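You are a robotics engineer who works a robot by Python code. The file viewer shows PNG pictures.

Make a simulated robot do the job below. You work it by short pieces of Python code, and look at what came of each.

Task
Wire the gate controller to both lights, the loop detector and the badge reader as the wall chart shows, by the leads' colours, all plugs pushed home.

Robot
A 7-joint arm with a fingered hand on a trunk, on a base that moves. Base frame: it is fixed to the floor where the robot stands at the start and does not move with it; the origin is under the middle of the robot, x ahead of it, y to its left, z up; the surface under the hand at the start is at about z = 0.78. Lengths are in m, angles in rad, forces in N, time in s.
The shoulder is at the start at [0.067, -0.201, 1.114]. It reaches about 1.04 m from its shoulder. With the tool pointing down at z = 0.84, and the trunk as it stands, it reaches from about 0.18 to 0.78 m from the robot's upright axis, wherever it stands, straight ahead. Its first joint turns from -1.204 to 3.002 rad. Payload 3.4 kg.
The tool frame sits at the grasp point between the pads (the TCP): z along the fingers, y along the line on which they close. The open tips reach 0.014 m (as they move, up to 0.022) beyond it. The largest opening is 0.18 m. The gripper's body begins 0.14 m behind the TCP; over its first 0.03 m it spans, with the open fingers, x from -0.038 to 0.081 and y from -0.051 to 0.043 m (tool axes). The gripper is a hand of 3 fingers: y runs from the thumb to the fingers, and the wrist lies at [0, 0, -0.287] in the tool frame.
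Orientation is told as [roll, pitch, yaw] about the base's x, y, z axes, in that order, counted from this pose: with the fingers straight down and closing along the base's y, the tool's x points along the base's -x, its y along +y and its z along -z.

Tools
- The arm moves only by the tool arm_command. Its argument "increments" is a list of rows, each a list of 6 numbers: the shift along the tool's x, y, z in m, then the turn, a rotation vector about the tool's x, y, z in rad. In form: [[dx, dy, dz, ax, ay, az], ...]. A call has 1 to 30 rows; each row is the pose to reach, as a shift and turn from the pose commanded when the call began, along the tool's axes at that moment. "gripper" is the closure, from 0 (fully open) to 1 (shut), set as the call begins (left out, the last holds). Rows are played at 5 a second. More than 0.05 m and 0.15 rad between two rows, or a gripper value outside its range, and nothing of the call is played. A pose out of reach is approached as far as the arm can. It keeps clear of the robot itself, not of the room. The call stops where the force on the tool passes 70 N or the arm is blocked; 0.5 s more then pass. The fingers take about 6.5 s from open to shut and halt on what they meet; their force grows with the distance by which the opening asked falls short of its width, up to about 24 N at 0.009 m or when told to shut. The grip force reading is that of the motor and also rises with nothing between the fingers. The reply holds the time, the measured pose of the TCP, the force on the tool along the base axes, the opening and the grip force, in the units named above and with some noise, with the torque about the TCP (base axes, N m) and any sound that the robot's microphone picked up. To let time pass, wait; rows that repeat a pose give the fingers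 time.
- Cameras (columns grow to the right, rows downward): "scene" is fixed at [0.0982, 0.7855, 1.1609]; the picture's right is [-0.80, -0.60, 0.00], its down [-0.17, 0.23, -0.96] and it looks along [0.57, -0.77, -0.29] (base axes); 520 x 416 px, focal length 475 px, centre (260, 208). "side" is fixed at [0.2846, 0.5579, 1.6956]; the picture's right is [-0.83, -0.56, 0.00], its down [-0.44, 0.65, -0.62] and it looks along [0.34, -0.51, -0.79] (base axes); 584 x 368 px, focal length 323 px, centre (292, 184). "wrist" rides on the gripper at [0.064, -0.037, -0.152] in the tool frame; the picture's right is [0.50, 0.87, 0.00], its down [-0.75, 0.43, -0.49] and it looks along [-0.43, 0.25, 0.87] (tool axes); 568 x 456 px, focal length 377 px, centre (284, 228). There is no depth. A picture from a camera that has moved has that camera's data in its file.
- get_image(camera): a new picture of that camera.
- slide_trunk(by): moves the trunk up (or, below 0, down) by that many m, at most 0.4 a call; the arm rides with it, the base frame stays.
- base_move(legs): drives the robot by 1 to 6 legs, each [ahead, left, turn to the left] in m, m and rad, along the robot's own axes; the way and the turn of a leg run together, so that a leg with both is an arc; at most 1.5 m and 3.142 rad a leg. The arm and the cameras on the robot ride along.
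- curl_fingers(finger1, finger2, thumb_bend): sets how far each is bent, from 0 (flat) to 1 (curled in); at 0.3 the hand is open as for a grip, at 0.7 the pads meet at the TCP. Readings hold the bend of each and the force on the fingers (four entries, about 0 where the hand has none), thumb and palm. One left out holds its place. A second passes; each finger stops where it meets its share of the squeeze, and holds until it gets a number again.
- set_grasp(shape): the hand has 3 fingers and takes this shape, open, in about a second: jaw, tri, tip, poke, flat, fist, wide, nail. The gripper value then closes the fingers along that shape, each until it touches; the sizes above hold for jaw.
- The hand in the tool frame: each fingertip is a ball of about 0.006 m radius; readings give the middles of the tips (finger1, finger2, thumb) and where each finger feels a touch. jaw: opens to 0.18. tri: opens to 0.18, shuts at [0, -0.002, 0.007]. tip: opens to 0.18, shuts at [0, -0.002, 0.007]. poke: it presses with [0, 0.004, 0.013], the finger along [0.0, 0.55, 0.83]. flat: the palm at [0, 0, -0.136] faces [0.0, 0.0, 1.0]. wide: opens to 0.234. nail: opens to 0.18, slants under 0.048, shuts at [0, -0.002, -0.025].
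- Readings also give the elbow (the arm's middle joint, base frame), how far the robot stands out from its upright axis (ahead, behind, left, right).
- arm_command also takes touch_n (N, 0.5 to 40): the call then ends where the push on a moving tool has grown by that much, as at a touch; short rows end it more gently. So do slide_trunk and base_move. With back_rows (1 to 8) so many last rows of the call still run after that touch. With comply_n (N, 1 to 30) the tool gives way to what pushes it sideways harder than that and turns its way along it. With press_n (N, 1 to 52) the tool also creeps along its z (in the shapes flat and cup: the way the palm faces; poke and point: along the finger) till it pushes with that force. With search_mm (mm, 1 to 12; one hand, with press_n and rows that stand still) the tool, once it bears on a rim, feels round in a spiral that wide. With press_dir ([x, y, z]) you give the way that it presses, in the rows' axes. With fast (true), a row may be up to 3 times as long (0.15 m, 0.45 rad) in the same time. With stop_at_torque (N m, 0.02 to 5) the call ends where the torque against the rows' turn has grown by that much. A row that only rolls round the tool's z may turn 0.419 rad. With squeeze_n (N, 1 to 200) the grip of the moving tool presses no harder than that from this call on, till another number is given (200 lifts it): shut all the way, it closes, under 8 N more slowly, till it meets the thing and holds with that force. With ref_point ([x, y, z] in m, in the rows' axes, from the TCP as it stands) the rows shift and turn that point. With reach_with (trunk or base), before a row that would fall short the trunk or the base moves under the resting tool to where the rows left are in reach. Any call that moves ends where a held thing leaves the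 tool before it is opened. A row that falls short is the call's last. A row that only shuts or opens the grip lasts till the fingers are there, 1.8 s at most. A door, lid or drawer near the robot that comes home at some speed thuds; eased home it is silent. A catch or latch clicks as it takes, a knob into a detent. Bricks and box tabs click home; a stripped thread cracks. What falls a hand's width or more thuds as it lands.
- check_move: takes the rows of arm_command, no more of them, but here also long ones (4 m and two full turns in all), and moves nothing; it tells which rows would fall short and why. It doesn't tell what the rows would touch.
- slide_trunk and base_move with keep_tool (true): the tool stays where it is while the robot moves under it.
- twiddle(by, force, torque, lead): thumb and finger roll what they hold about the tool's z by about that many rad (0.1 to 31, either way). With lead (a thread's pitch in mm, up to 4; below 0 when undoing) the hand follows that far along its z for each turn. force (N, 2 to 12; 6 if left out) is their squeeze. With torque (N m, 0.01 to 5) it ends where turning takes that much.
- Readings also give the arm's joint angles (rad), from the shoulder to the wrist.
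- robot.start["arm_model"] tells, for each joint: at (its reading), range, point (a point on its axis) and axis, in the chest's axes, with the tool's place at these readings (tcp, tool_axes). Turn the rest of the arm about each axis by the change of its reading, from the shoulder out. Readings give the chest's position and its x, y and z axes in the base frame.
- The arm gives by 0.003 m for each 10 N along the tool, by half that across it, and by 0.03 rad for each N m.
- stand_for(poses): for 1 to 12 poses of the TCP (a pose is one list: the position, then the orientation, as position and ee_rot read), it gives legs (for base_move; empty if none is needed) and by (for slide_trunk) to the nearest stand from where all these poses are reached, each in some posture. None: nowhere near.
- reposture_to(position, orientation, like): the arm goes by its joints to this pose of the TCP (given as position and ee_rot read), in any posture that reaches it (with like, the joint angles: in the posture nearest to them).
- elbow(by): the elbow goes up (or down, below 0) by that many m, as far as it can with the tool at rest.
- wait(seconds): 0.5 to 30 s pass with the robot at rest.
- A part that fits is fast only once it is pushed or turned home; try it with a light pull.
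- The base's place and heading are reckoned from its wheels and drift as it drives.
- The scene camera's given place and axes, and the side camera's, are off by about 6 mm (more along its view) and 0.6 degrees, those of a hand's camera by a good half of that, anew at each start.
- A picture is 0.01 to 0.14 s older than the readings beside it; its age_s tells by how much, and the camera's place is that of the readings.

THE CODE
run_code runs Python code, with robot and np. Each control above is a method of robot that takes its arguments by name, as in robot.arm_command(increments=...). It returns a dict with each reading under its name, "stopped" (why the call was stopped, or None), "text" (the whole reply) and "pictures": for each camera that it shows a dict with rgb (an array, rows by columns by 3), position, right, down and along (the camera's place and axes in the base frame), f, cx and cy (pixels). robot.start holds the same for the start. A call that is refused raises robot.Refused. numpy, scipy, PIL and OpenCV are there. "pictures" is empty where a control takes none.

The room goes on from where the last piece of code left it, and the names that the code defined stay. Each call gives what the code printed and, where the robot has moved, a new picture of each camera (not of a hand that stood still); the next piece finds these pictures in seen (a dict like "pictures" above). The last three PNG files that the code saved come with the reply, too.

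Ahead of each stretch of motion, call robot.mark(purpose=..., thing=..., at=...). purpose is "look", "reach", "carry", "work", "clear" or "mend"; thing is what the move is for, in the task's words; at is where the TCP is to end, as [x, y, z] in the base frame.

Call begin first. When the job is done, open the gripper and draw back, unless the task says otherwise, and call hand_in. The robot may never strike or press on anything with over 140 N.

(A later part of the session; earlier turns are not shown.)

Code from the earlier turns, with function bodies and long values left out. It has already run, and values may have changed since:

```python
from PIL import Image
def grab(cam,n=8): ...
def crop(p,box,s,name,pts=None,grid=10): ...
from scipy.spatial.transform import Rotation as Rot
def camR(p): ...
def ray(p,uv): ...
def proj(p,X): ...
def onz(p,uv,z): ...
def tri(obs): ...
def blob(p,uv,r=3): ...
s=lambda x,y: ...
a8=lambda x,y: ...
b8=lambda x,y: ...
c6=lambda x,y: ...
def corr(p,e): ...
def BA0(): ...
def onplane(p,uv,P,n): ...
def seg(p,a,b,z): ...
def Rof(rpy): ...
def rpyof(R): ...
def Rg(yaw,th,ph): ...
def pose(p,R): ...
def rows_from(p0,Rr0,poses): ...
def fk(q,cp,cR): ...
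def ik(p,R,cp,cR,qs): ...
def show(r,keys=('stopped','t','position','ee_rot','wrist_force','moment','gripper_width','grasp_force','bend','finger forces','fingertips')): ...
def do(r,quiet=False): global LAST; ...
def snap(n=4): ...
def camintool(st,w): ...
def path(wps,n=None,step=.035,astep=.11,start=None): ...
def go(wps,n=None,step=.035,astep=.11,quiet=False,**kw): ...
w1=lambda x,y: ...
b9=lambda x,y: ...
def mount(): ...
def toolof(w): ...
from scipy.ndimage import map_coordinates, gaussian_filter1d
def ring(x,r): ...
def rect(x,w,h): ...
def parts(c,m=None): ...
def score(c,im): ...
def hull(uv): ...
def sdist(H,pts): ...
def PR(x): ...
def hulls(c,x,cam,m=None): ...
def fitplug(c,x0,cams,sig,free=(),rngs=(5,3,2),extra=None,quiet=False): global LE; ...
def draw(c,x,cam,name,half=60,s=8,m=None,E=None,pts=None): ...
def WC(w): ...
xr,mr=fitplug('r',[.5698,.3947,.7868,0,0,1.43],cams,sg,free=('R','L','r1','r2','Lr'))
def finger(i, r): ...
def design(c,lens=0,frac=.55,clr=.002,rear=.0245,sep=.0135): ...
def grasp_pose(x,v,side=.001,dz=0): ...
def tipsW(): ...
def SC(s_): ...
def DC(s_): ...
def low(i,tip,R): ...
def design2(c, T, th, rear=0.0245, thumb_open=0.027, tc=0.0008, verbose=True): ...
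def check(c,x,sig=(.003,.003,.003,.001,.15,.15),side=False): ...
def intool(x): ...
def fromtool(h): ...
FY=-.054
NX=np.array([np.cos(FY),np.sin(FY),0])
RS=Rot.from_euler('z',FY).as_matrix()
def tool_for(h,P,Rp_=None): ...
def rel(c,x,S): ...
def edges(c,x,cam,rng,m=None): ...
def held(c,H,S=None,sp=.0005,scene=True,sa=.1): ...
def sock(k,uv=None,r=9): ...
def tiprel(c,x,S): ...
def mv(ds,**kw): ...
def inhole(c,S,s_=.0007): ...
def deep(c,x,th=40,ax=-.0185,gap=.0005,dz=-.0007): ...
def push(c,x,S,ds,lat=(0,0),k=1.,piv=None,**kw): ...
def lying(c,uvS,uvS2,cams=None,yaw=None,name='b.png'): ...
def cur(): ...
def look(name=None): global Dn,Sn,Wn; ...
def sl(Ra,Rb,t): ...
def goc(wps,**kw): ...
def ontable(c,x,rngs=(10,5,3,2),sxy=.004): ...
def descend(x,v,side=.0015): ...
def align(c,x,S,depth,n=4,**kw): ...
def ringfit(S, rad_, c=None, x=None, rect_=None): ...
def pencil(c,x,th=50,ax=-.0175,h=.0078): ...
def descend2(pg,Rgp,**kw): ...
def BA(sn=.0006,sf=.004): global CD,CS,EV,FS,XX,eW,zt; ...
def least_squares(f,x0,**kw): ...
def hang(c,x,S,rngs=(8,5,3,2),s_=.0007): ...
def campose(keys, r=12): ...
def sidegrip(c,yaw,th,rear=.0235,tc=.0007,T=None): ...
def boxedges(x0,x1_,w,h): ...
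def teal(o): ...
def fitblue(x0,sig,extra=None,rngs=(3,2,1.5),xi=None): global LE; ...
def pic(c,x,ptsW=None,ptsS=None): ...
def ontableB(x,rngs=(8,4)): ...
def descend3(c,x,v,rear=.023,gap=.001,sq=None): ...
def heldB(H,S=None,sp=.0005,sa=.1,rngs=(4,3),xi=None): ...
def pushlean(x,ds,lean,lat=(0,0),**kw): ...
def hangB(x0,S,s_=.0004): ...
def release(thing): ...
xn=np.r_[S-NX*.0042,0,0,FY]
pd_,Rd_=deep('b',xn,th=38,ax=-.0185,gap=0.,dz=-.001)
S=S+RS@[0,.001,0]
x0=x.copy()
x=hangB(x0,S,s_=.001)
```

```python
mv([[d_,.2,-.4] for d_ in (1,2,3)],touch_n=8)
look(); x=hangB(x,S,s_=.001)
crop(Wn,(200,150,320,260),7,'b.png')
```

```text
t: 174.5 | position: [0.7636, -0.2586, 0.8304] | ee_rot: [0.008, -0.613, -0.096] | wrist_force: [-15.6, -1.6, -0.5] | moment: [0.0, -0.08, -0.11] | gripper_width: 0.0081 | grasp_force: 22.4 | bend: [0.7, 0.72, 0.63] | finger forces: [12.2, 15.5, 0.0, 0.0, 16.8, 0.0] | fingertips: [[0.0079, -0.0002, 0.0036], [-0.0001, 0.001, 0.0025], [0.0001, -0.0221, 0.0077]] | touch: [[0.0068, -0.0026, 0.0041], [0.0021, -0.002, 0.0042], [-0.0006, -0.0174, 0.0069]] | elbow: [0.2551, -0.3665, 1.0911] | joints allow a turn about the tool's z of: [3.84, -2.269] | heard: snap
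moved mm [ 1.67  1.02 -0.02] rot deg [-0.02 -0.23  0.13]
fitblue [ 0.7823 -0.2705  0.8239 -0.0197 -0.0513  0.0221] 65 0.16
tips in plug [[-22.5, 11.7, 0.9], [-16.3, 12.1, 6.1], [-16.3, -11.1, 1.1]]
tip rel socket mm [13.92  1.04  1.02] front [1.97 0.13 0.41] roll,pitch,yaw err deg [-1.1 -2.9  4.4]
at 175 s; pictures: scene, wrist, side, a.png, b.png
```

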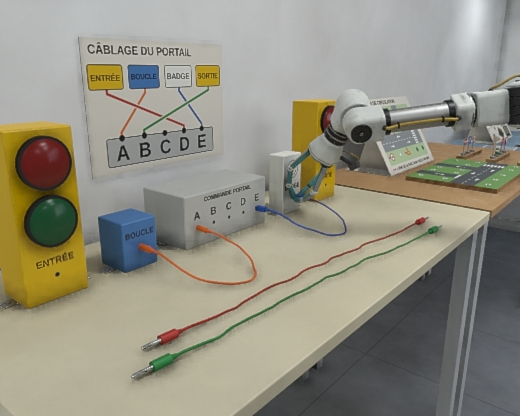

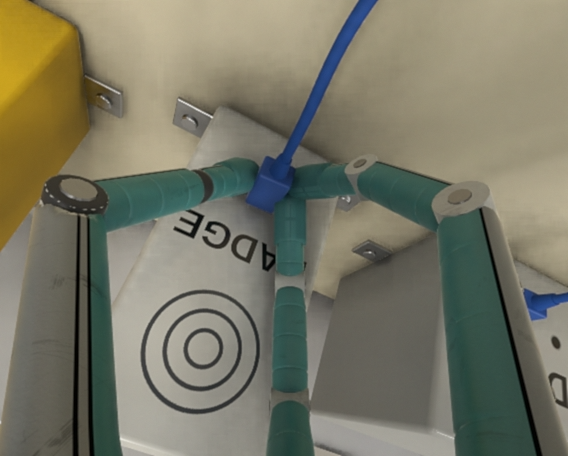

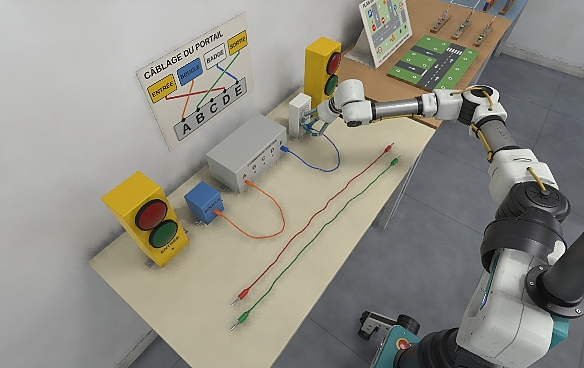

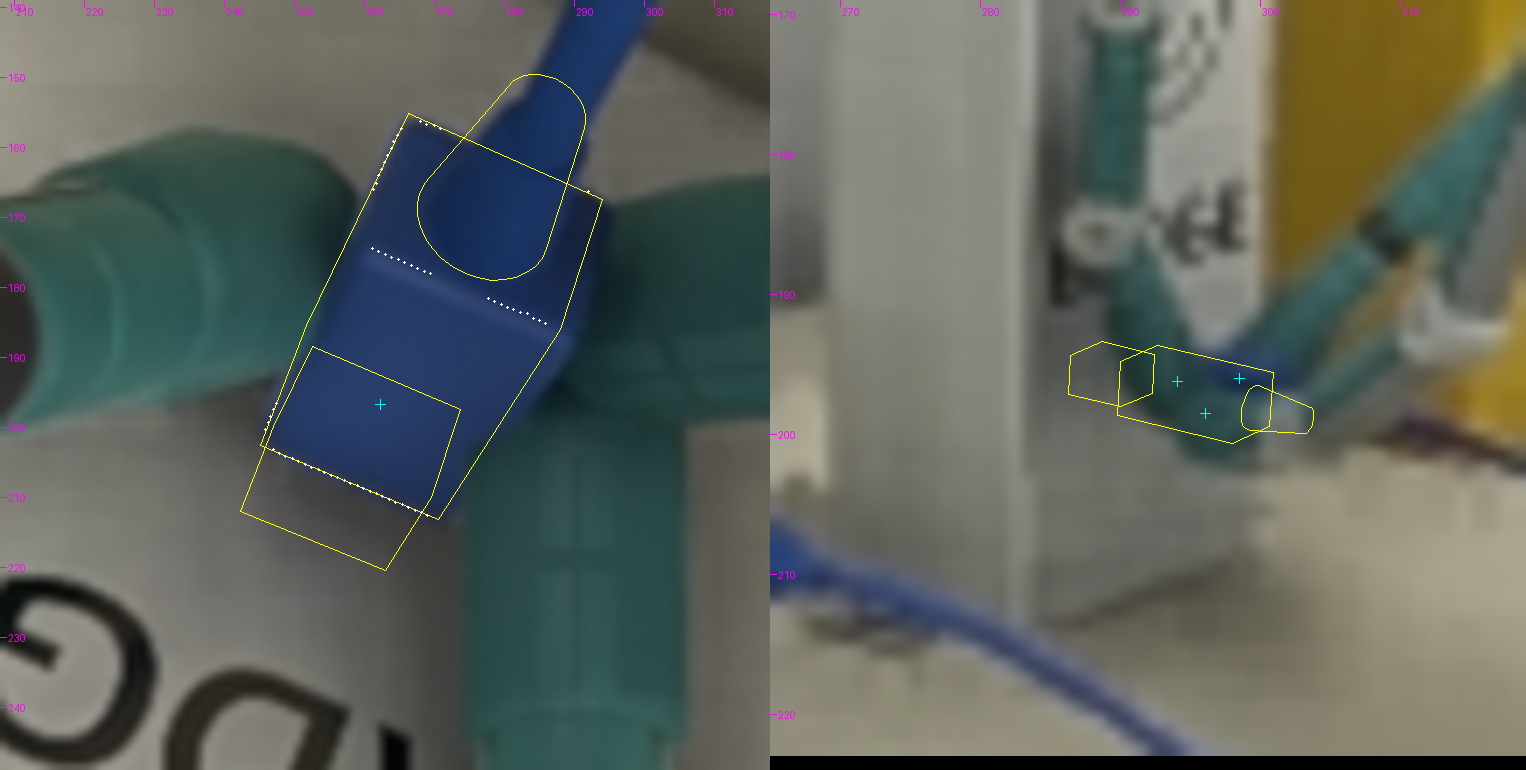

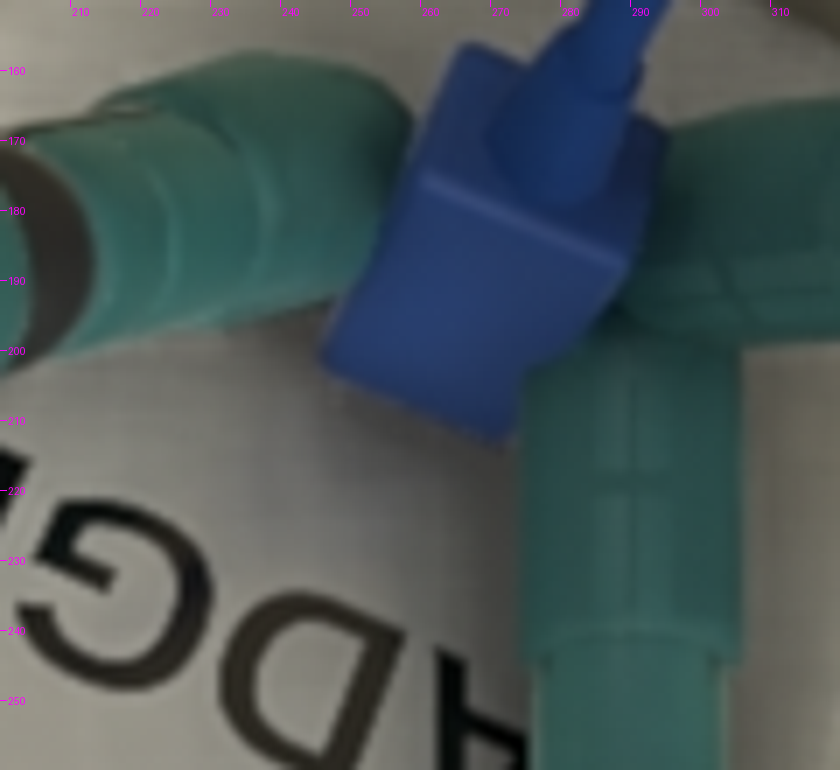

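```python
robot.mark(purpose="work",thing="light pull on the blue plug in the badge reader",at=[float(a) for a in cur()[0]-NX*.004])
mv([[-3.5,-.3,0],[-7,-.5,-.2],[-10,-.5,-.3],[-11.8,-.5,-.3]])
look(); x=hangB(x,S,s_=.001); crop(Wn,(200,150,320,260),7,'c.png')
xr2,_=fitplug('r',xr,[SC(Sn),DC(Dn)],np.array([.004,.004,.0003,.001,.005,.1]),rngs=(2.5,2)); draw('r',xr2,SC(Sn),'b.png',half=30,s=12); print(xr,xr2)
vr=sidegrip('r',-2,36,rear=.023)
```

```text
t: 175.6 | position: [0.7605, -0.2591, 0.8293] | ee_rot: [0.007, -0.617, -0.094] | wrist_force: [4.4, -2.9, -2.0] | moment: [0.03, 0.01, -0.01] | gripper_width: 0.008 | grasp_force: 18.7 | bend: [0.71, 0.71, 0.63] | finger forces: [11.1, 10.3, 0.1, 0.0, 16.2, 0.0] | fingertips: [[0.0069, 0.0002, 0.0043], [-0.0024, 0.0011, 0.0038], [-0.0005, -0.0214, 0.0069]] | touch: [[0.0054, -0.0026, 0.0049], [-0.0013, -0.0018, 0.0042], [0.0002, -0.0183, 0.0073]] | elbow: [0.2483, -0.3697, 1.0923] | joints allow a turn about the tool's z of: [3.84, -2.443]
moved mm [-3.37  0.59 -1.08] rot deg [ 0.   -0.23  0.19]
fitblue [ 0.7815 -0.27    0.8229  0.002  -0.0225 -0.014 ] 65 0.21
tips in plug [[-24.2, 11.4, -0.0], [-16.8, 11.7, 5.6], [-18.3, -10.7, 1.9]]
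tip rel socket mm [13.15  1.07 -0.35] front [ 1.16  0.59 -0.62] roll,pitch,yaw err deg [ 0.1 -1.3  2.3]
fit r [ 0.5698  0.3926  0.7872 -0.     -0.002   1.4397] n [[43, 10], [23, 6]] rms 0.35
[ 0.57    0.3932  0.7872 -0.     -0.0019  1.4253] [ 0.5698  0.3926  0.7872 -0.     -0.002   1.4397]
design 3.8 [[-23.0, 13.0, 0.6], [-14.1, 12.3, 7.1], [-18.9, -10.4, 1.7]]
at 176 s; pictures: scene, wrist, side, a.png, c.png, b.png
```

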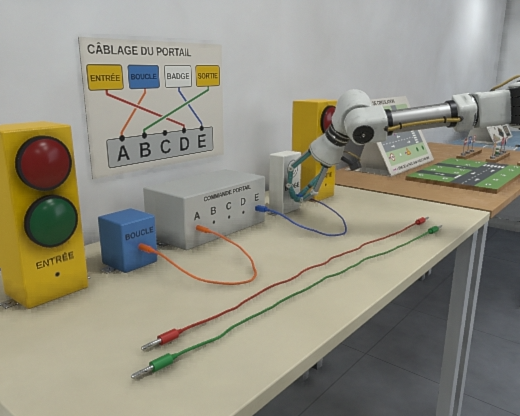

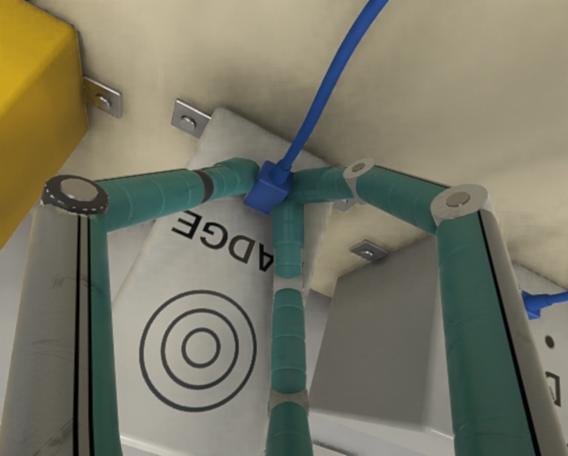

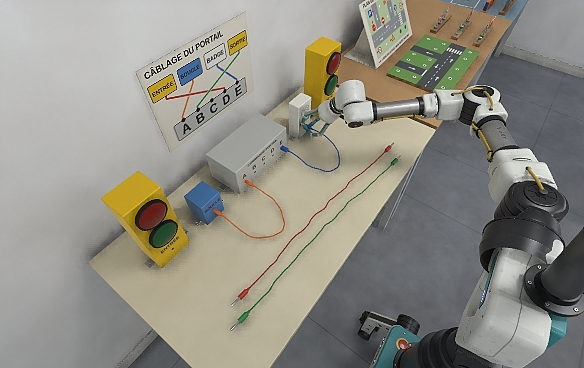

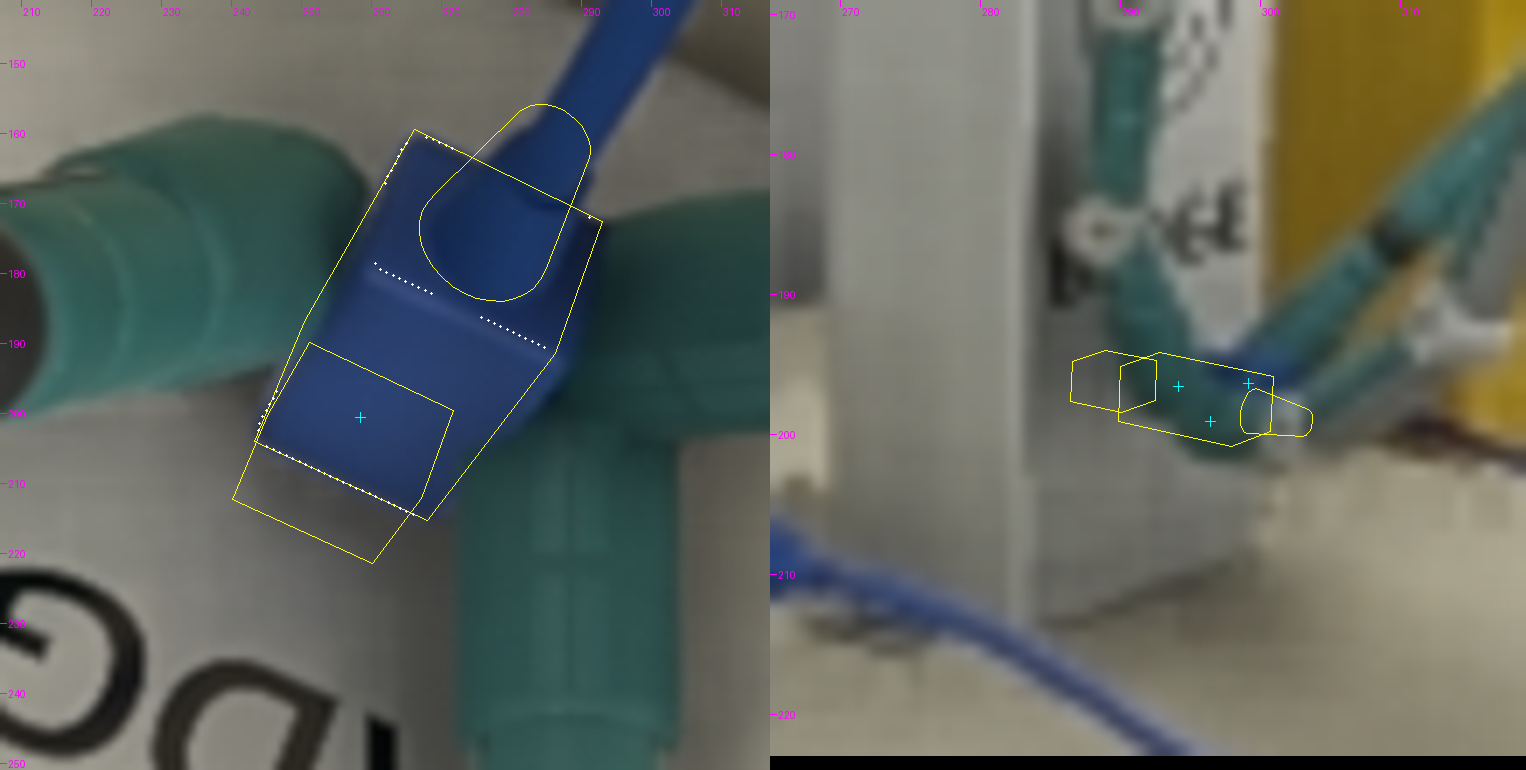

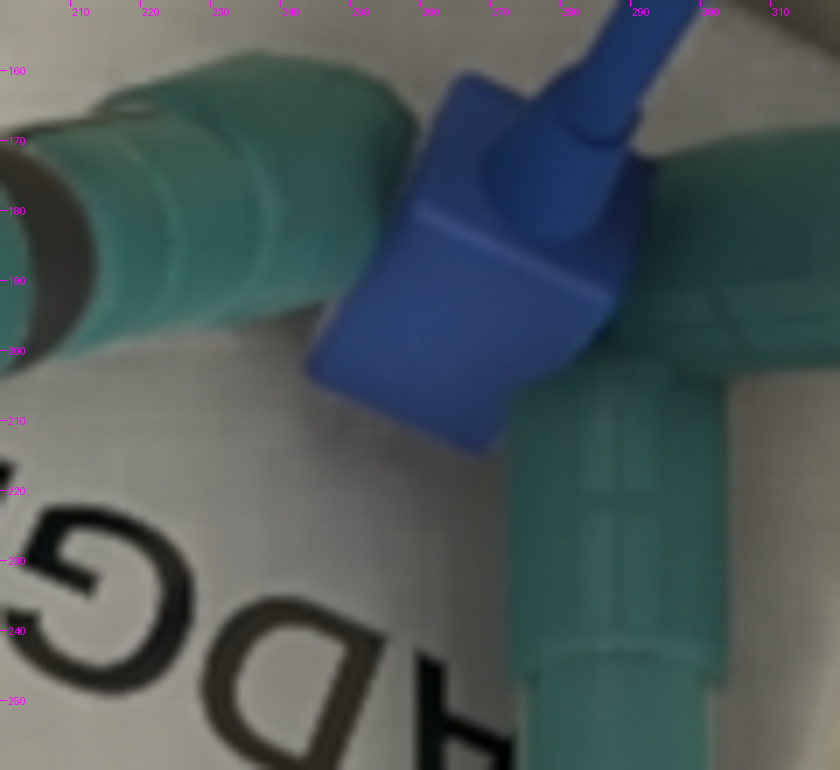

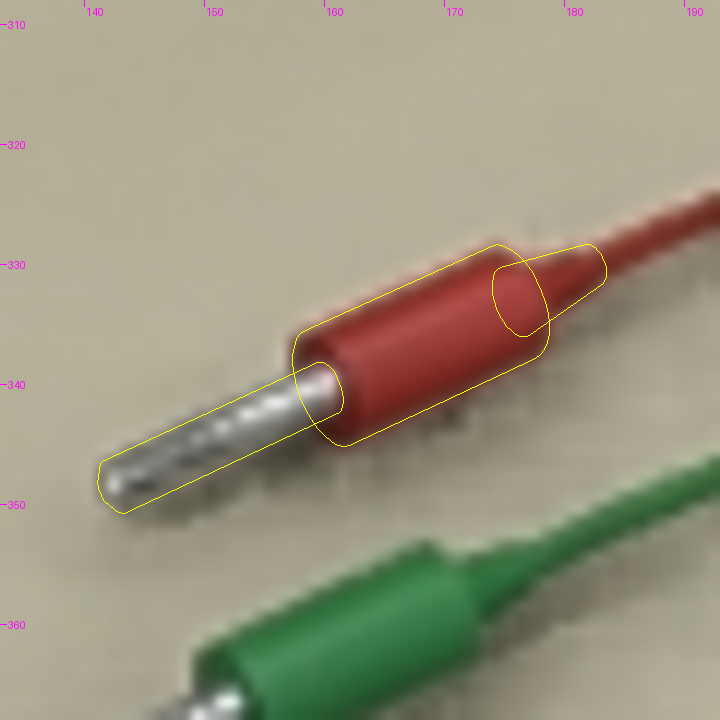

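```python
release("blue plug in the badge reader")
look(); crop(Wn,(200,60,380,240),4,'c.png')
xr=xr2; pg,Rgp=grasp_pose(xr,vr,side=.0015); p,R=cur()
robot.mark(purpose="reach",thing="red lead's left plug",at=[float(a) for a in pg])
r=goc([(p+[-.05,.025,.012],sl(R,Rgp,.03)),(np.array([.61,-.03,.88]),sl(R,Rgp,.4)),(np.array([.56,.25,.86]),sl(R,Rgp,.9)),(pg+[-.002,-.012,.032],Rgp),(pg+[0,0,.017],Rgp)],n=23,squeeze_n=14)
if r:
    do(robot.curl_fingers(finger1=.712,finger2=.712,thumb_bend=.603))
    look(); x=ontable('r',xr)
```

```text
t: 176.5 | position: [0.7587, -0.2583, 0.832] | ee_rot: [0.008, -0.615, -0.094] | wrist_force: [-0.1, 0.7, -0.2] | mean force: [0.97, -0.39, -0.22] | moment: [0.0, -0.01, -0.01] | gripper_width: 0.0175 | grasp_force: 0.1 | bend: [0.7, 0.69, 0.6] | finger forces: [0.0, 0.0, 0.0, 0.1, 0.0, 0.1] | fingertips: [[0.0053, 0.0026, 0.0062], [-0.0062, 0.0041, 0.0081], [0.0002, -0.0293, 0.0064]] | elbow: [0.2476, -0.3707, 1.0921]
t: 177.8 | position: [0.7443, -0.2531, 0.8607] | ee_rot: [0.008, -0.615, -0.094] | wrist_force: [-0.3, 0.2, 0.1] | moment: [0.0, 0.03, 0.0] | gripper_width: 0.0175 | grasp_force: 0.0 | bend: [0.7, 0.69, 0.6] | finger forces: [0.0, 0.1, 0.0, 0.0, 0.0, 0.0] | fingertips: [[0.0053, 0.0026, 0.0062], [-0.0062, 0.0041, 0.0081], [0.0002, -0.0293, 0.0064]] | elbow: [0.2355, -0.3748, 1.0993] | joints allow a turn about the tool's z of: [3.84, -2.269]
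t: 183.3 | position: [0.5561, 0.3715, 0.8111] | ee_rot: [0.078, -0.626, 1.357] | wrist_force: [-0.2, -0.2, -0.3] | moment: [0.0, 0.01, -0.01] | gripper_width: 0.0175 | grasp_force: 0.0 | bend: [0.7, 0.69, 0.6] | finger forces: [0.0, 0.0, 0.0, 0.0, 0.1, 0.1] | fingertips: [[0.0053, 0.0026, 0.0062], [-0.0062, 0.0041, 0.0081], [0.0002, -0.0293, 0.0064]] | elbow: [0.4273, -0.1471, 1.0703] | joints allow a turn about the tool's z of: [4.538, -1.571]
t: 184.2 | position: [0.5564, 0.371, 0.8106] | ee_rot: [0.078, -0.626, 1.357] | wrist_force: [-0.4, 0.9, 0.0] | mean force: [-0.15, -0.44, -0.08] | moment: [0.04, 0.0, 0.0] | gripper_width: 0.0162 | grasp_force: 0.0 | bend: [0.7, 0.7, 0.6] | finger forces: [0.1, 0.0, 0.0, 0.1, 0.1, 0.0] | fingertips: [[0.0056, 0.0022, 0.0058], [-0.0049, 0.0033, 0.0059], [0.0002, -0.0293, 0.0064]] | elbow: [0.4273, -0.1471, 1.0703]
fit r [ 0.5693  0.3935  0.7877 -0.     -0.0014  1.4344] n [[127, 19]] rms 0.26
tips in plug [[-25.0, 12.7, 15.6], [-16.4, 13.2, 21.7], [-21.3, -19.0, 16.3]]
at 184 s; pictures: scene, wrist, side, c.png, a.png
```

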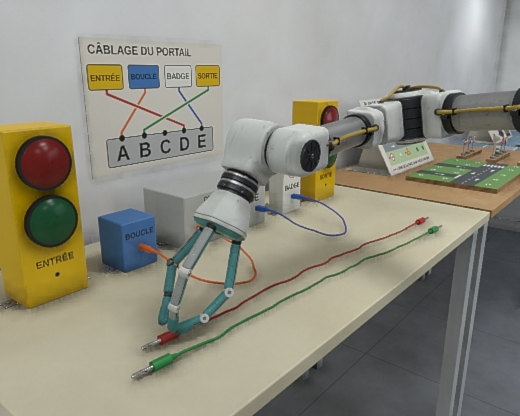

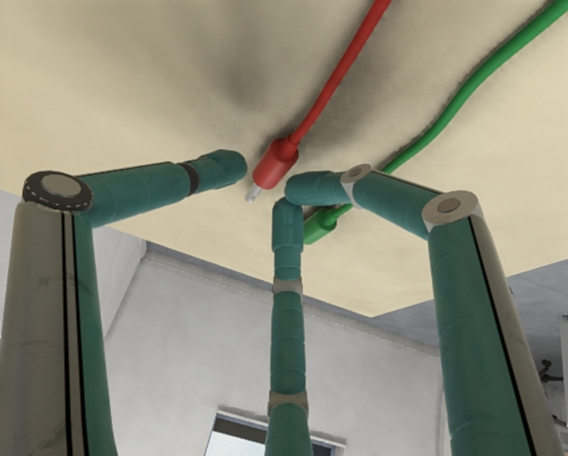

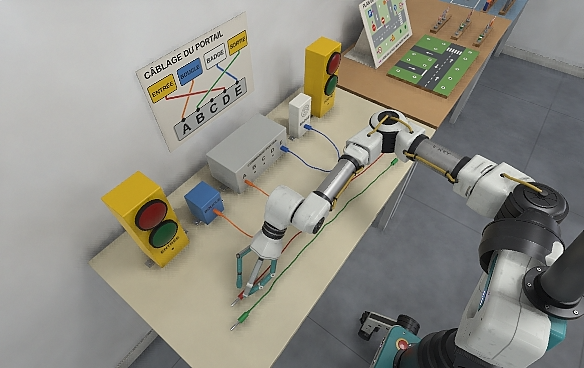

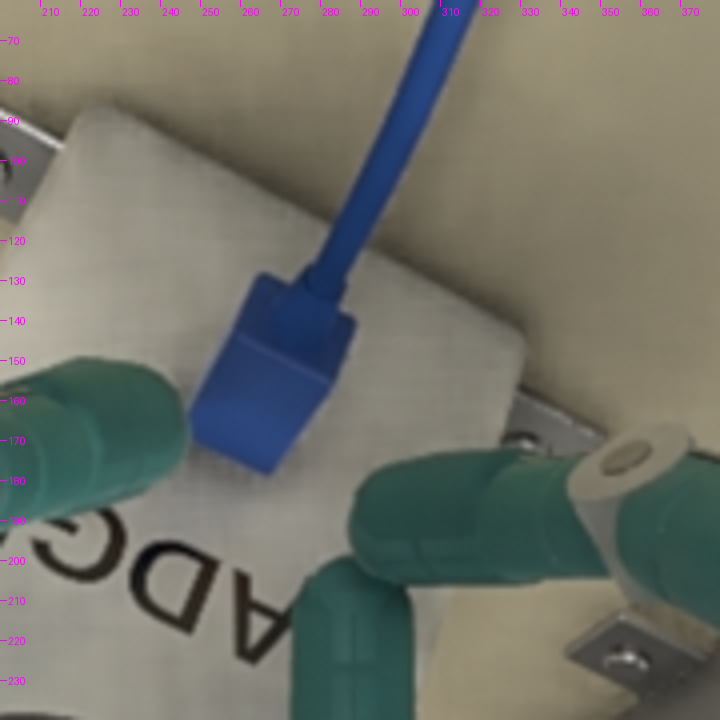

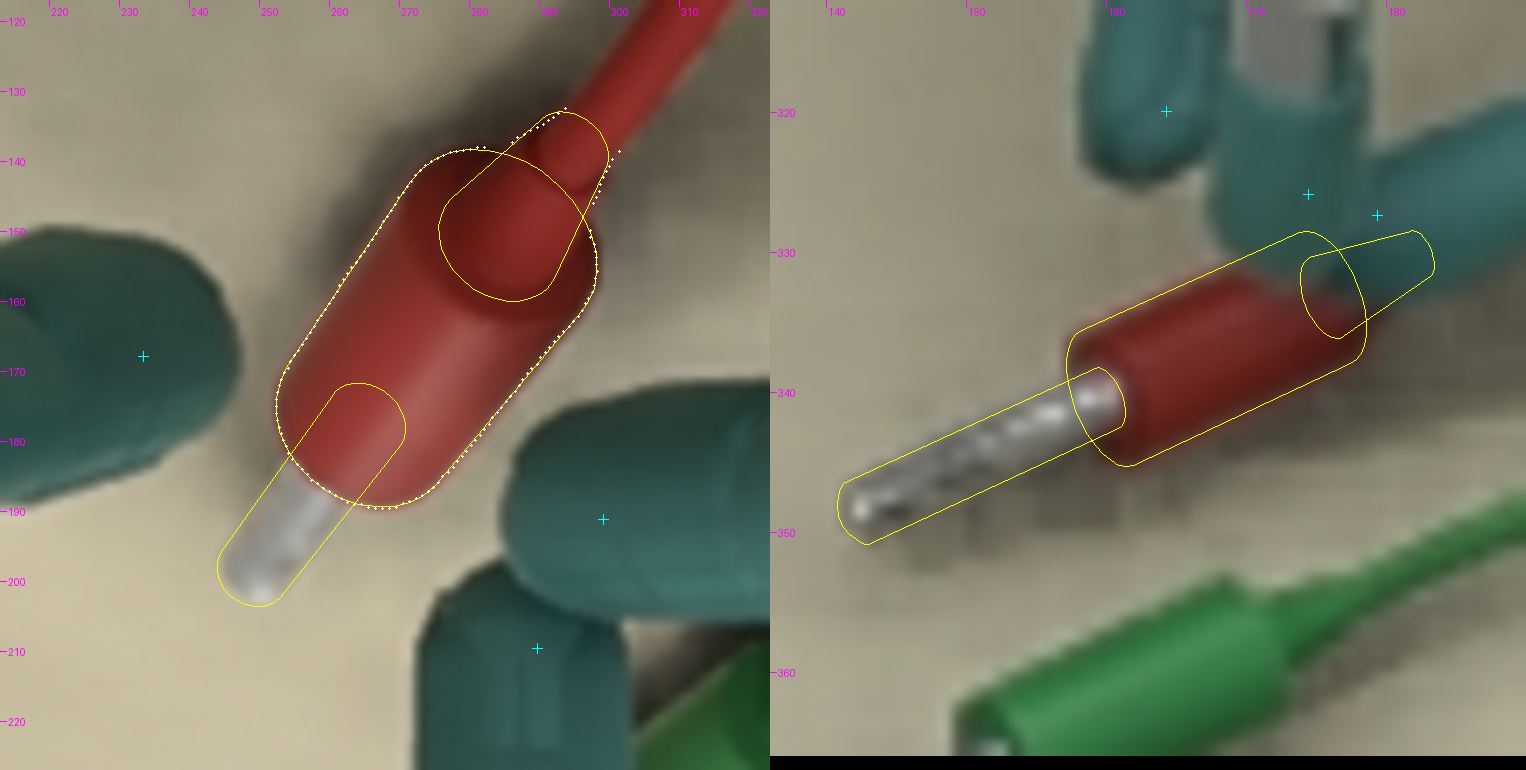

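```python
descend3('r',x,vr,sq=14)
look(); x=ontable('r',x)
t_=((tipsW()-x[:3])@PR(x)*1000)
if -25.2<t_[0,0]<-21 and t_[0,2]<2 and t_[0,1]<16:
    do(robot.curl_fingers(thumb_bend=.75)); do(robot.curl_fingers(finger1=.715,finger2=.718,thumb_bend=.76))
    look(); x=check('r',x); print(intool(x))
```

```text
t: 187.1 | position: [0.5555, 0.3719, 0.7963] | ee_rot: [0.074, -0.63, 1.361] | wrist_force: [-0.5, -0.1, 1.4] | moment: [0.0, -0.05, 0.01] | gripper_width: 0.0157 | grasp_force: 0.7 | bend: [0.7, 0.7, 0.61] | finger forces: [0.0, 0.0, 0.1, 0.1, 1.3, 0.0] | fingertips: [[0.0056, 0.0022, 0.0058], [-0.0049, 0.0033, 0.0059], [-0.0006, -0.028, 0.0078]] | touch: [-, -, [0.004, -0.0299, 0.0148]] | elbow: [0.4291, -0.1436, 1.0655] | joints allow a turn about the tool's z of: [4.538, -1.571] | stopped in row 11: the force on the tool changed by as much as was asked; the commanded pose now lies on the row's line, as far along as the tool got
tcp-pg [ 0.2507 -1.31   -0.578 ]
fit r [ 0.5704  0.3922  0.7881 -0.     -0.002   1.432 ] n [[110, 11]] rms 0.34
tips in plug [[-23.1, 15.0, -0.2], [-14.5, 15.5, 6.0], [-17.8, -15.4, 0.1]]
t: 188.6 | position: [0.5546, 0.3709, 0.7962] | ee_rot: [0.084, -0.623, 1.355] | wrist_force: [-0.6, 0.0, 0.6] | mean force: [0.21, -0.04, 0.63] | moment: [-0.05, 0.04, -0.02] | gripper_width: 0.0079 | grasp_force: 11.8 | bend: [0.7, 0.7, 0.64] | finger forces: [7.6, 6.6, 0.0, 0.0, 10.4, 0.0] | fingertips: [[0.0048, 0.0026, 0.006], [-0.0049, 0.0033, 0.0059], [-0.0001, -0.0186, 0.0069]] | touch: [[0.0038, 0.0009, 0.0055], [-0.004, 0.0003, 0.0105], [-0.0003, -0.0158, 0.0071]] | elbow: [0.4302, -0.1452, 1.0645]
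t: 189.6 | position: [0.5547, 0.3708, 0.7964] | ee_rot: [0.084, -0.623, 1.355] | wrist_force: [-0.2, 0.4, -0.1] | mean force: [-0.07, 0.13, 0.91] | moment: [0.02, 0.01, 0.02] | gripper_width: 0.0088 | grasp_force: 9.9 | bend: [0.7, 0.7, 0.65] | finger forces: [3.3, 7.5, 0.0, 0.0, 7.5, 0.0] | fingertips: [[0.006, 0.0059, 0.0073], [-0.0042, 0.0036, 0.0066], [0.0, -0.0181, 0.0066]] | touch: [[0.0037, 0.0024, 0.0053], [-0.004, 0.0011, 0.0104], [0.0005, -0.0144, 0.0071]] | elbow: [0.4302, -0.1452, 1.0645]
fit r [ 0.5642  0.3938  0.7879 -0.     -0.0408  1.4298] n [[46, 9], [18, 3]] rms 0.52
tips in plug [[-24.0, 12.8, 0.4], [-15.9, 9.8, 6.4], [-20.1, -11.5, 2.7]]
(array([-0.0145, -0.0062,  0.0204]), array([[-0.833 ,  0.0606, -0.55  ],
       [ 0.0288,  0.9974,  0.0663],
       [ 0.5525,  0.0394, -0.8326]]))
at 190 s; pictures: scene, wrist, side, a.png
```

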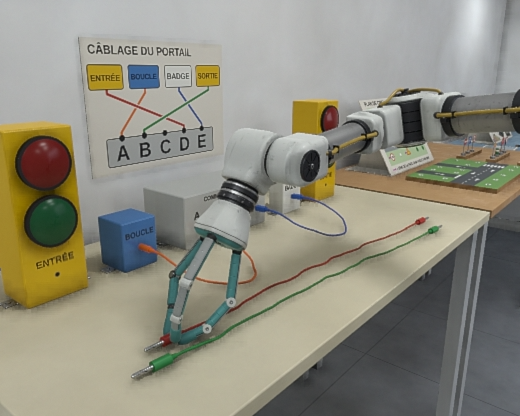

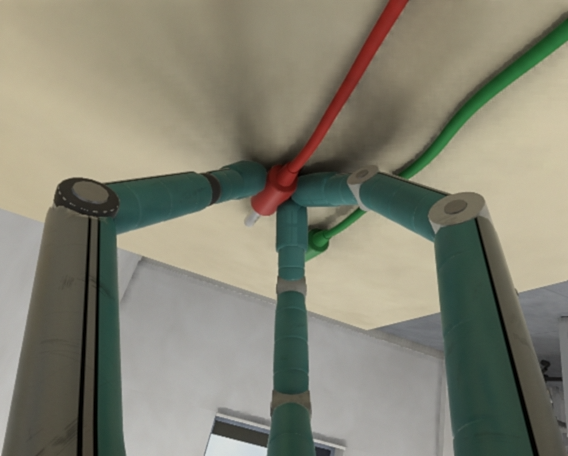

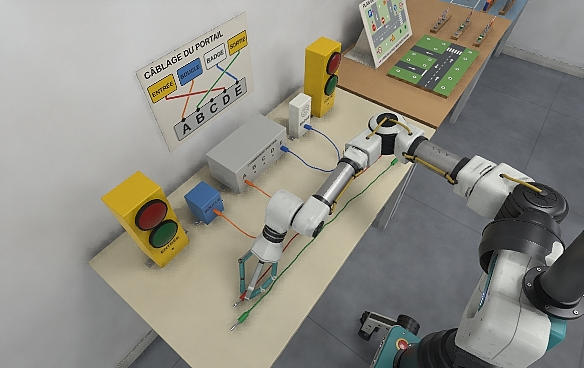

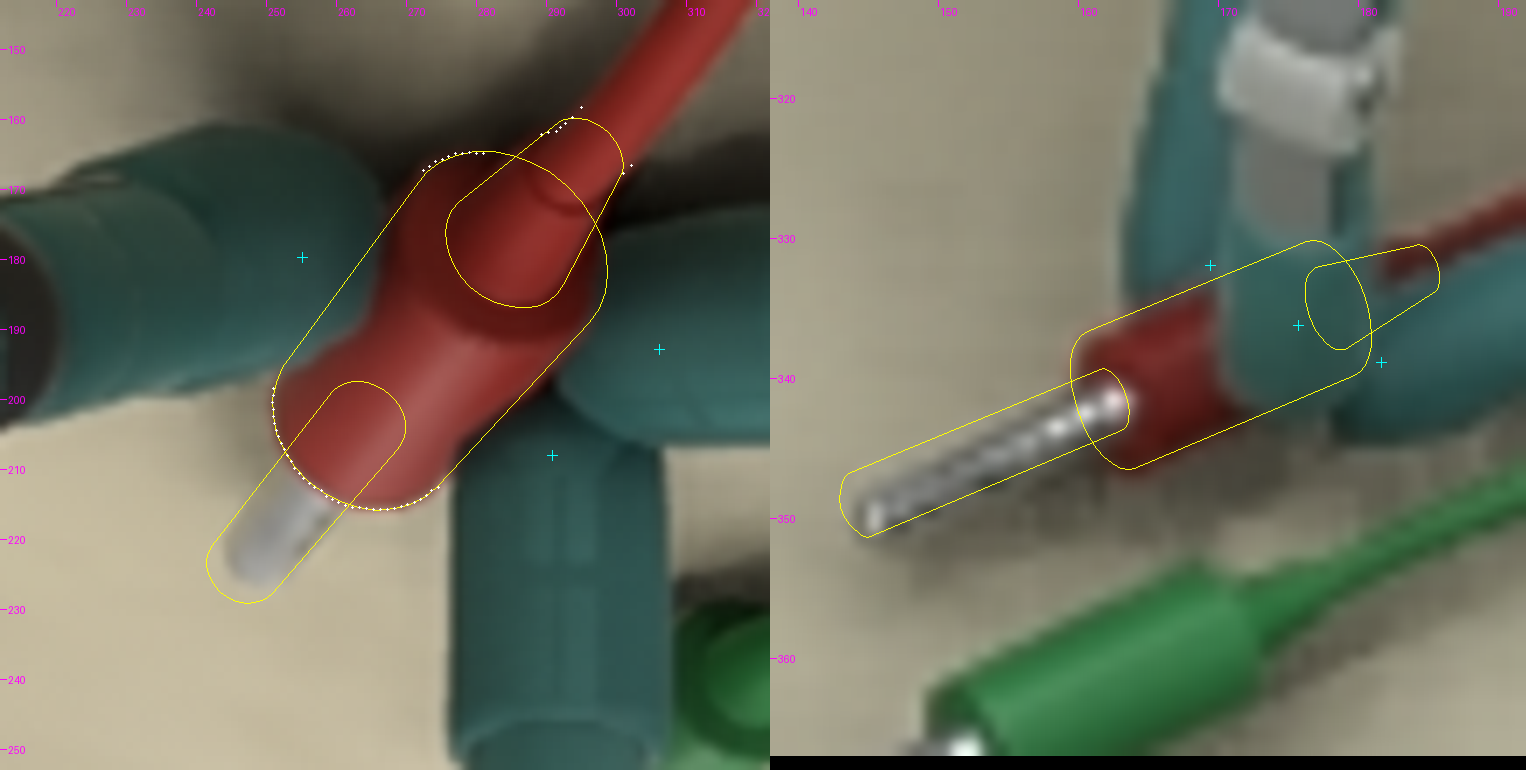

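```python
do(robot.curl_fingers(finger1=.73))
```

```text
t: 190.5 | position: [0.5547, 0.3707, 0.7965] | ee_rot: [0.084, -0.625, 1.355] | wrist_force: [-0.6, 0.5, 1.0] | mean force: [-0.25, 0.02, 1.32] | moment: [0.02, -0.01, -0.01] | gripper_width: 0.0082 | grasp_force: 13.0 | bend: [0.7, 0.7, 0.65] | finger forces: [7.8, 6.9, 0.1, 0.1, 11.4, 0.0] | fingertips: [[0.005, 0.0031, 0.0057], [-0.0044, 0.0028, 0.0058], [0.0003, -0.0193, 0.0079]] | touch: [[0.0033, -0.0001, 0.0056], [-0.0038, -0.0002, 0.0098], [0.0, -0.0157, 0.0079]] | elbow: [0.4302, -0.1452, 1.0645]
at 191 s; pictures: scene, wrist, side
```

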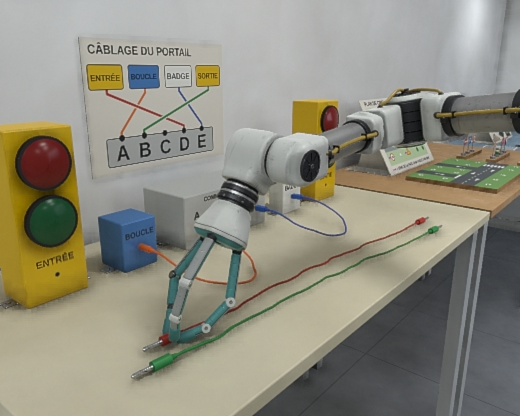

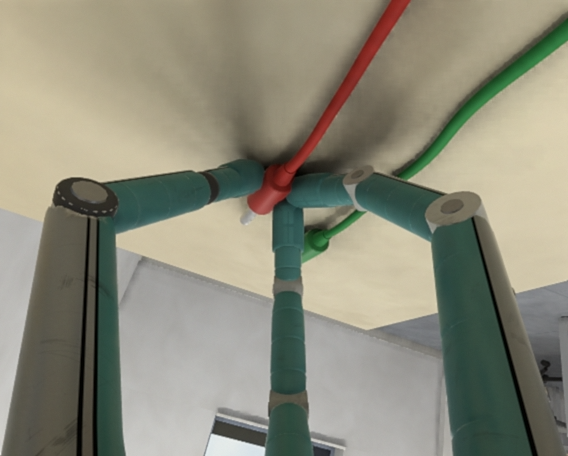

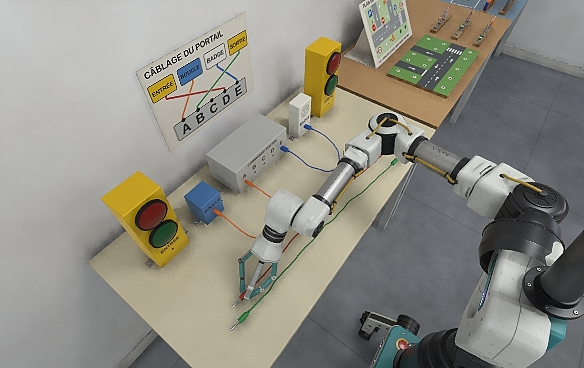

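```python
aa_=np.linspace(0,2*np.pi,24,endpoint=False)
PIN=np.vstack([np.c_[0*aa_+a,r*np.cos(aa_),r*np.sin(aa_)] for a,r in [(0,.00317)]+[(.0268+.00317*np.sin(t),.00317*np.cos(t)) for t in np.linspace(0,1.4,6)]])
def pinhull(y,cam): return hull(proj(cam,y[:3]+PIN@PR(y).T))
def pinedges(c,y,cam,rng,gmin=1.0):
    im=cam['f32']; H=pinhull(y,cam); B=hulls(c,y,cam)[0]; Hc=np.r_[H,H[:1]]; s_=np.r_[0,np.cumsum(np.linalg.norm(np.diff(Hc,axis=0),axis=1))]; pts=[]
    for t in np.arange(0,s_[-1],1.0):
        i=min(np.searchsorted(s_,t,'right')-1,len(H)-1); e=(Hc[i+1]-Hc[i])/(s_[i+1]-s_[i]); q=Hc[i]+e*(t-s_[i]); n=np.array([e[1],-e[0]])
        if sdist(B,q[None])[0]<3: continue
        ts=np.arange(-rng-2,rng+2.01,.25); xy=q+ts[:,None]*n-.5
        col=np.stack([map_coordinates(im[...,k],xy.T[::-1],order=1) for k in range(3)],1)
        if teal(col[-1]): continue
        ch=(col[:,0]-col[:,2])/(col.mean(1)+20)*250; g=gaussian_filter1d(ch,3,order=1); k=8+np.argmax(g[8:-8])
        if k in(8,len(ts)-9) or g[k]<gmin: continue
        pts.append(q+ts[k]*n)
    return np.array(pts).reshape(-1,2)
def heldJ(c,H=None,S=None,x0=None,tipW=None,tipS=None,sp=.0007,sa=.15,scene=True,pin=True,hole=None,rngs=(5,3,2)):
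    x0=fromtool(H) if x0 is None else np.array(x0); g0=x0[:3]-PR(x0)[:,0]*.02; w=WC(Wn); s=SC(Sn); y=x0.copy(); PE=np.zeros((0,2))
    def ex(y):
        r=list(np.tile((y[:3]-PR(y)[:,0]*.02-g0)/sp/2,4))+list((y[4:6]-x0[4:6])/sa); T=y[:3]+PR(y)[:,0]*.0268
        if tipW is not None: r+=list(np.tile((proj(w,T)-tipW)/.7,12))
        if tipS is not None: r+=list(np.tile((proj(s,T)-tipS)/1.,3))
        if len(PE): r+=list(sdist(pinhull(y,w),PE)/.7)
        if hole: r+=list(inhole(c,S,hole)(y))
        return r
    for rg in rngs:
        y,_=fitplug(c,y,[w]+([s] if scene else []),np.array([.03,.03,.03,.001,.5,.5]),extra=ex,rngs=(rg,),quiet=True)
        if pin and tipW is None:
            PE=pinedges(c,y,w,min(rg,4)); y,_=fitplug(c,y,[w]+([s] if scene else []),np.array([.03,.03,.03,.001,.5,.5]),extra=ex,rngs=(2,),quiet=True)
    a=draw(c,y,w,None,E=list(LE[0])+[PE],pts=None if S is None else [S],half=55,s=7); b=draw(c,y,s,None,half=27,s=14,pts=None if S is None else [S])
    im=Image.new('RGB',(a.width+b.width,a.height)); im.paste(a,(0,0)); im.paste(b,(a.width,0)); im.save('a.png')
    h=intool(y); print(y,'pin pts',len(PE),'in tool',h[0],h[1][:,0],'lean',np.degrees(np.arcsin(h[1][2,0])).round(1)); print('tips in plug',((tipsW()-y[:3])@Rot.from_euler('xyz',[0,y[4],y[5]]).as_matrix()*1000).round(1).tolist())
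    if S is not None: rel(c,y,S)
    return y
look(); x=heldJ('r',x0=x,sp=.002)
```

```text
[ 0.566   0.3943  0.7876 -0.      0.0091  1.4432] pin pts 31 in tool [-0.015  -0.0079  0.0212] [-0.8029  0.0387  0.5948] lean 36.5
tips in plug [[-24.9, 11.9, 1.3], [-17.3, 10.9, 6.8], [-20.7, -10.7, 0.8]]
at 191 s; pictures: a.png
```

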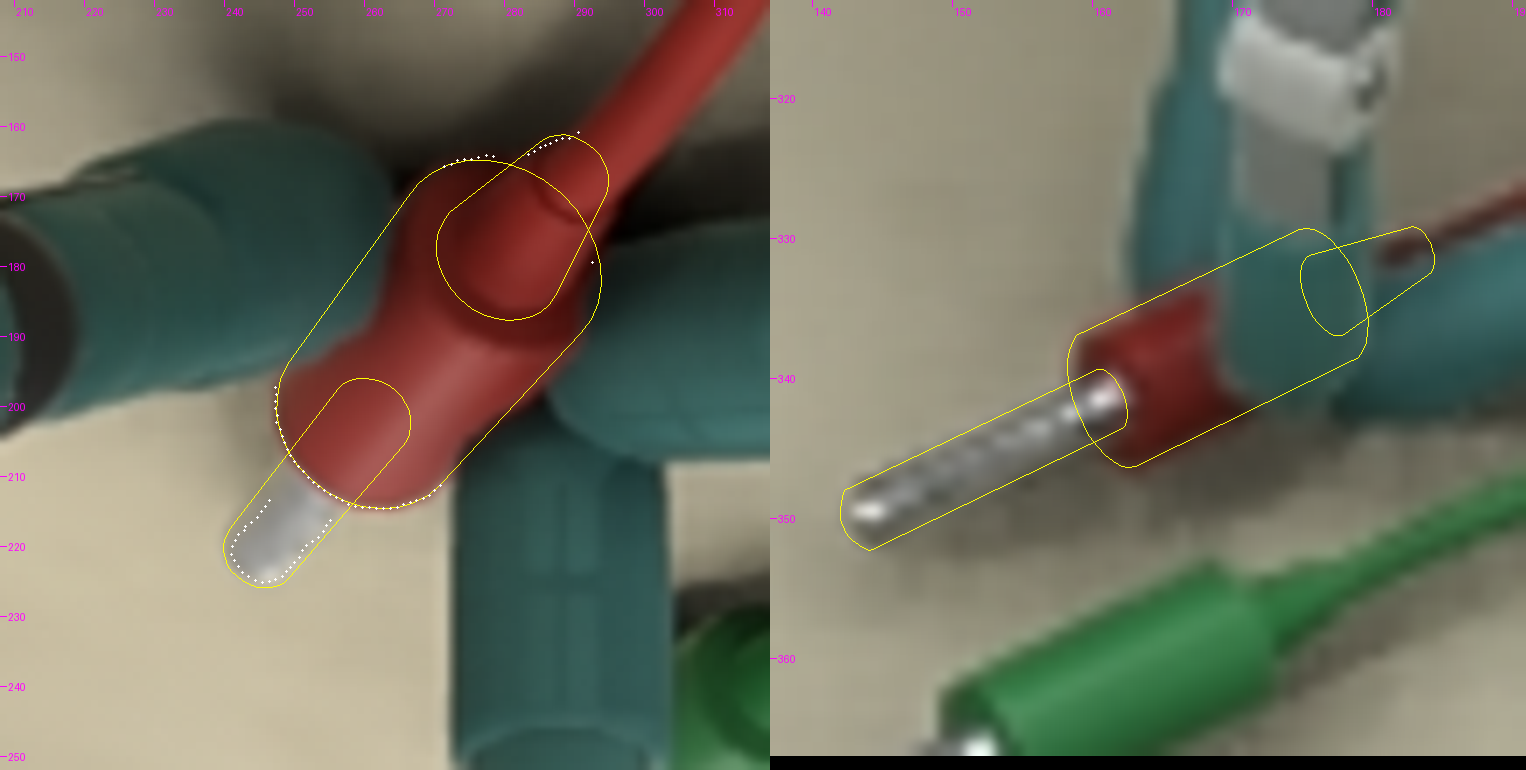

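```python
H=intool(x); p,R=cur(); pE,RE=tool_for(H,XX['ENT']-NX*.052)
robot.mark(purpose="carry",thing="red lead's plug to the ENTRÉE light's socket",at=[float(a) for a in pE])
goc([(p+[0,0,.007],R),(p+[.002,.003,.022],sl(R,RE,.02)),(p+[.04,.03,.042],sl(R,RE,.45)),(pE-NX*.05+[0,.0,.003],sl(R,RE,.93)),(pE,RE)],n=17)
look(); S,uv=sock('ENT',r=9); x=heldJ('r',H,S)
crop(Wn,(190,150,320,280),7,'b.png',pts=[uv])
```

```text
t: 194.4 | position: [0.7373, 0.4116, 0.8328] | ee_rot: [0.091, -0.634, -0.15] | wrist_force: [0.4, -0.6, -0.5] | moment: [0.0, 0.01, -0.01] | gripper_width: 0.0082 | grasp_force: 12.3 | bend: [0.7, 0.7, 0.65] | finger forces: [7.3, 6.8, 0.0, 0.1, 10.1, 0.0] | fingertips: [[0.005, 0.0031, 0.0057], [-0.0044, 0.0028, 0.0058], [0.0, -0.0208, 0.0083]] | touch: [[0.0034, 0.0003, 0.0066], [-0.0034, -0.0004, 0.0099], [0.0, -0.0158, 0.0082]] | elbow: [0.4317, 0.0684, 1.0591] | joints allow a turn about the tool's z of: [3.316, -3.316]
ENT pred [233.6393 234.7117] seen [233.8107 233.5684] [0.8145 0.3983 0.8238] d [ 0.   -0.13 -0.78]
[ 0.7615  0.402   0.8236  0.0057 -0.0038 -0.0379] pin pts 17 in tool [-0.0151 -0.0077  0.0213] [-0.8033  0.0582  0.5928] lean 36.4
tips in plug [[-24.7, 12.2, 1.5], [-17.1, 11.1, 7.0], [-20.6, -12.0, 0.6]]
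tip rel socket mm [-23.2    1.41  -0.06] front [-53.2    0.93  -0.18] roll,pitch,yaw err deg [ 0.3 -0.2  0.9]
at 194 s; pictures: scene, wrist, side, a.png, b.png
```

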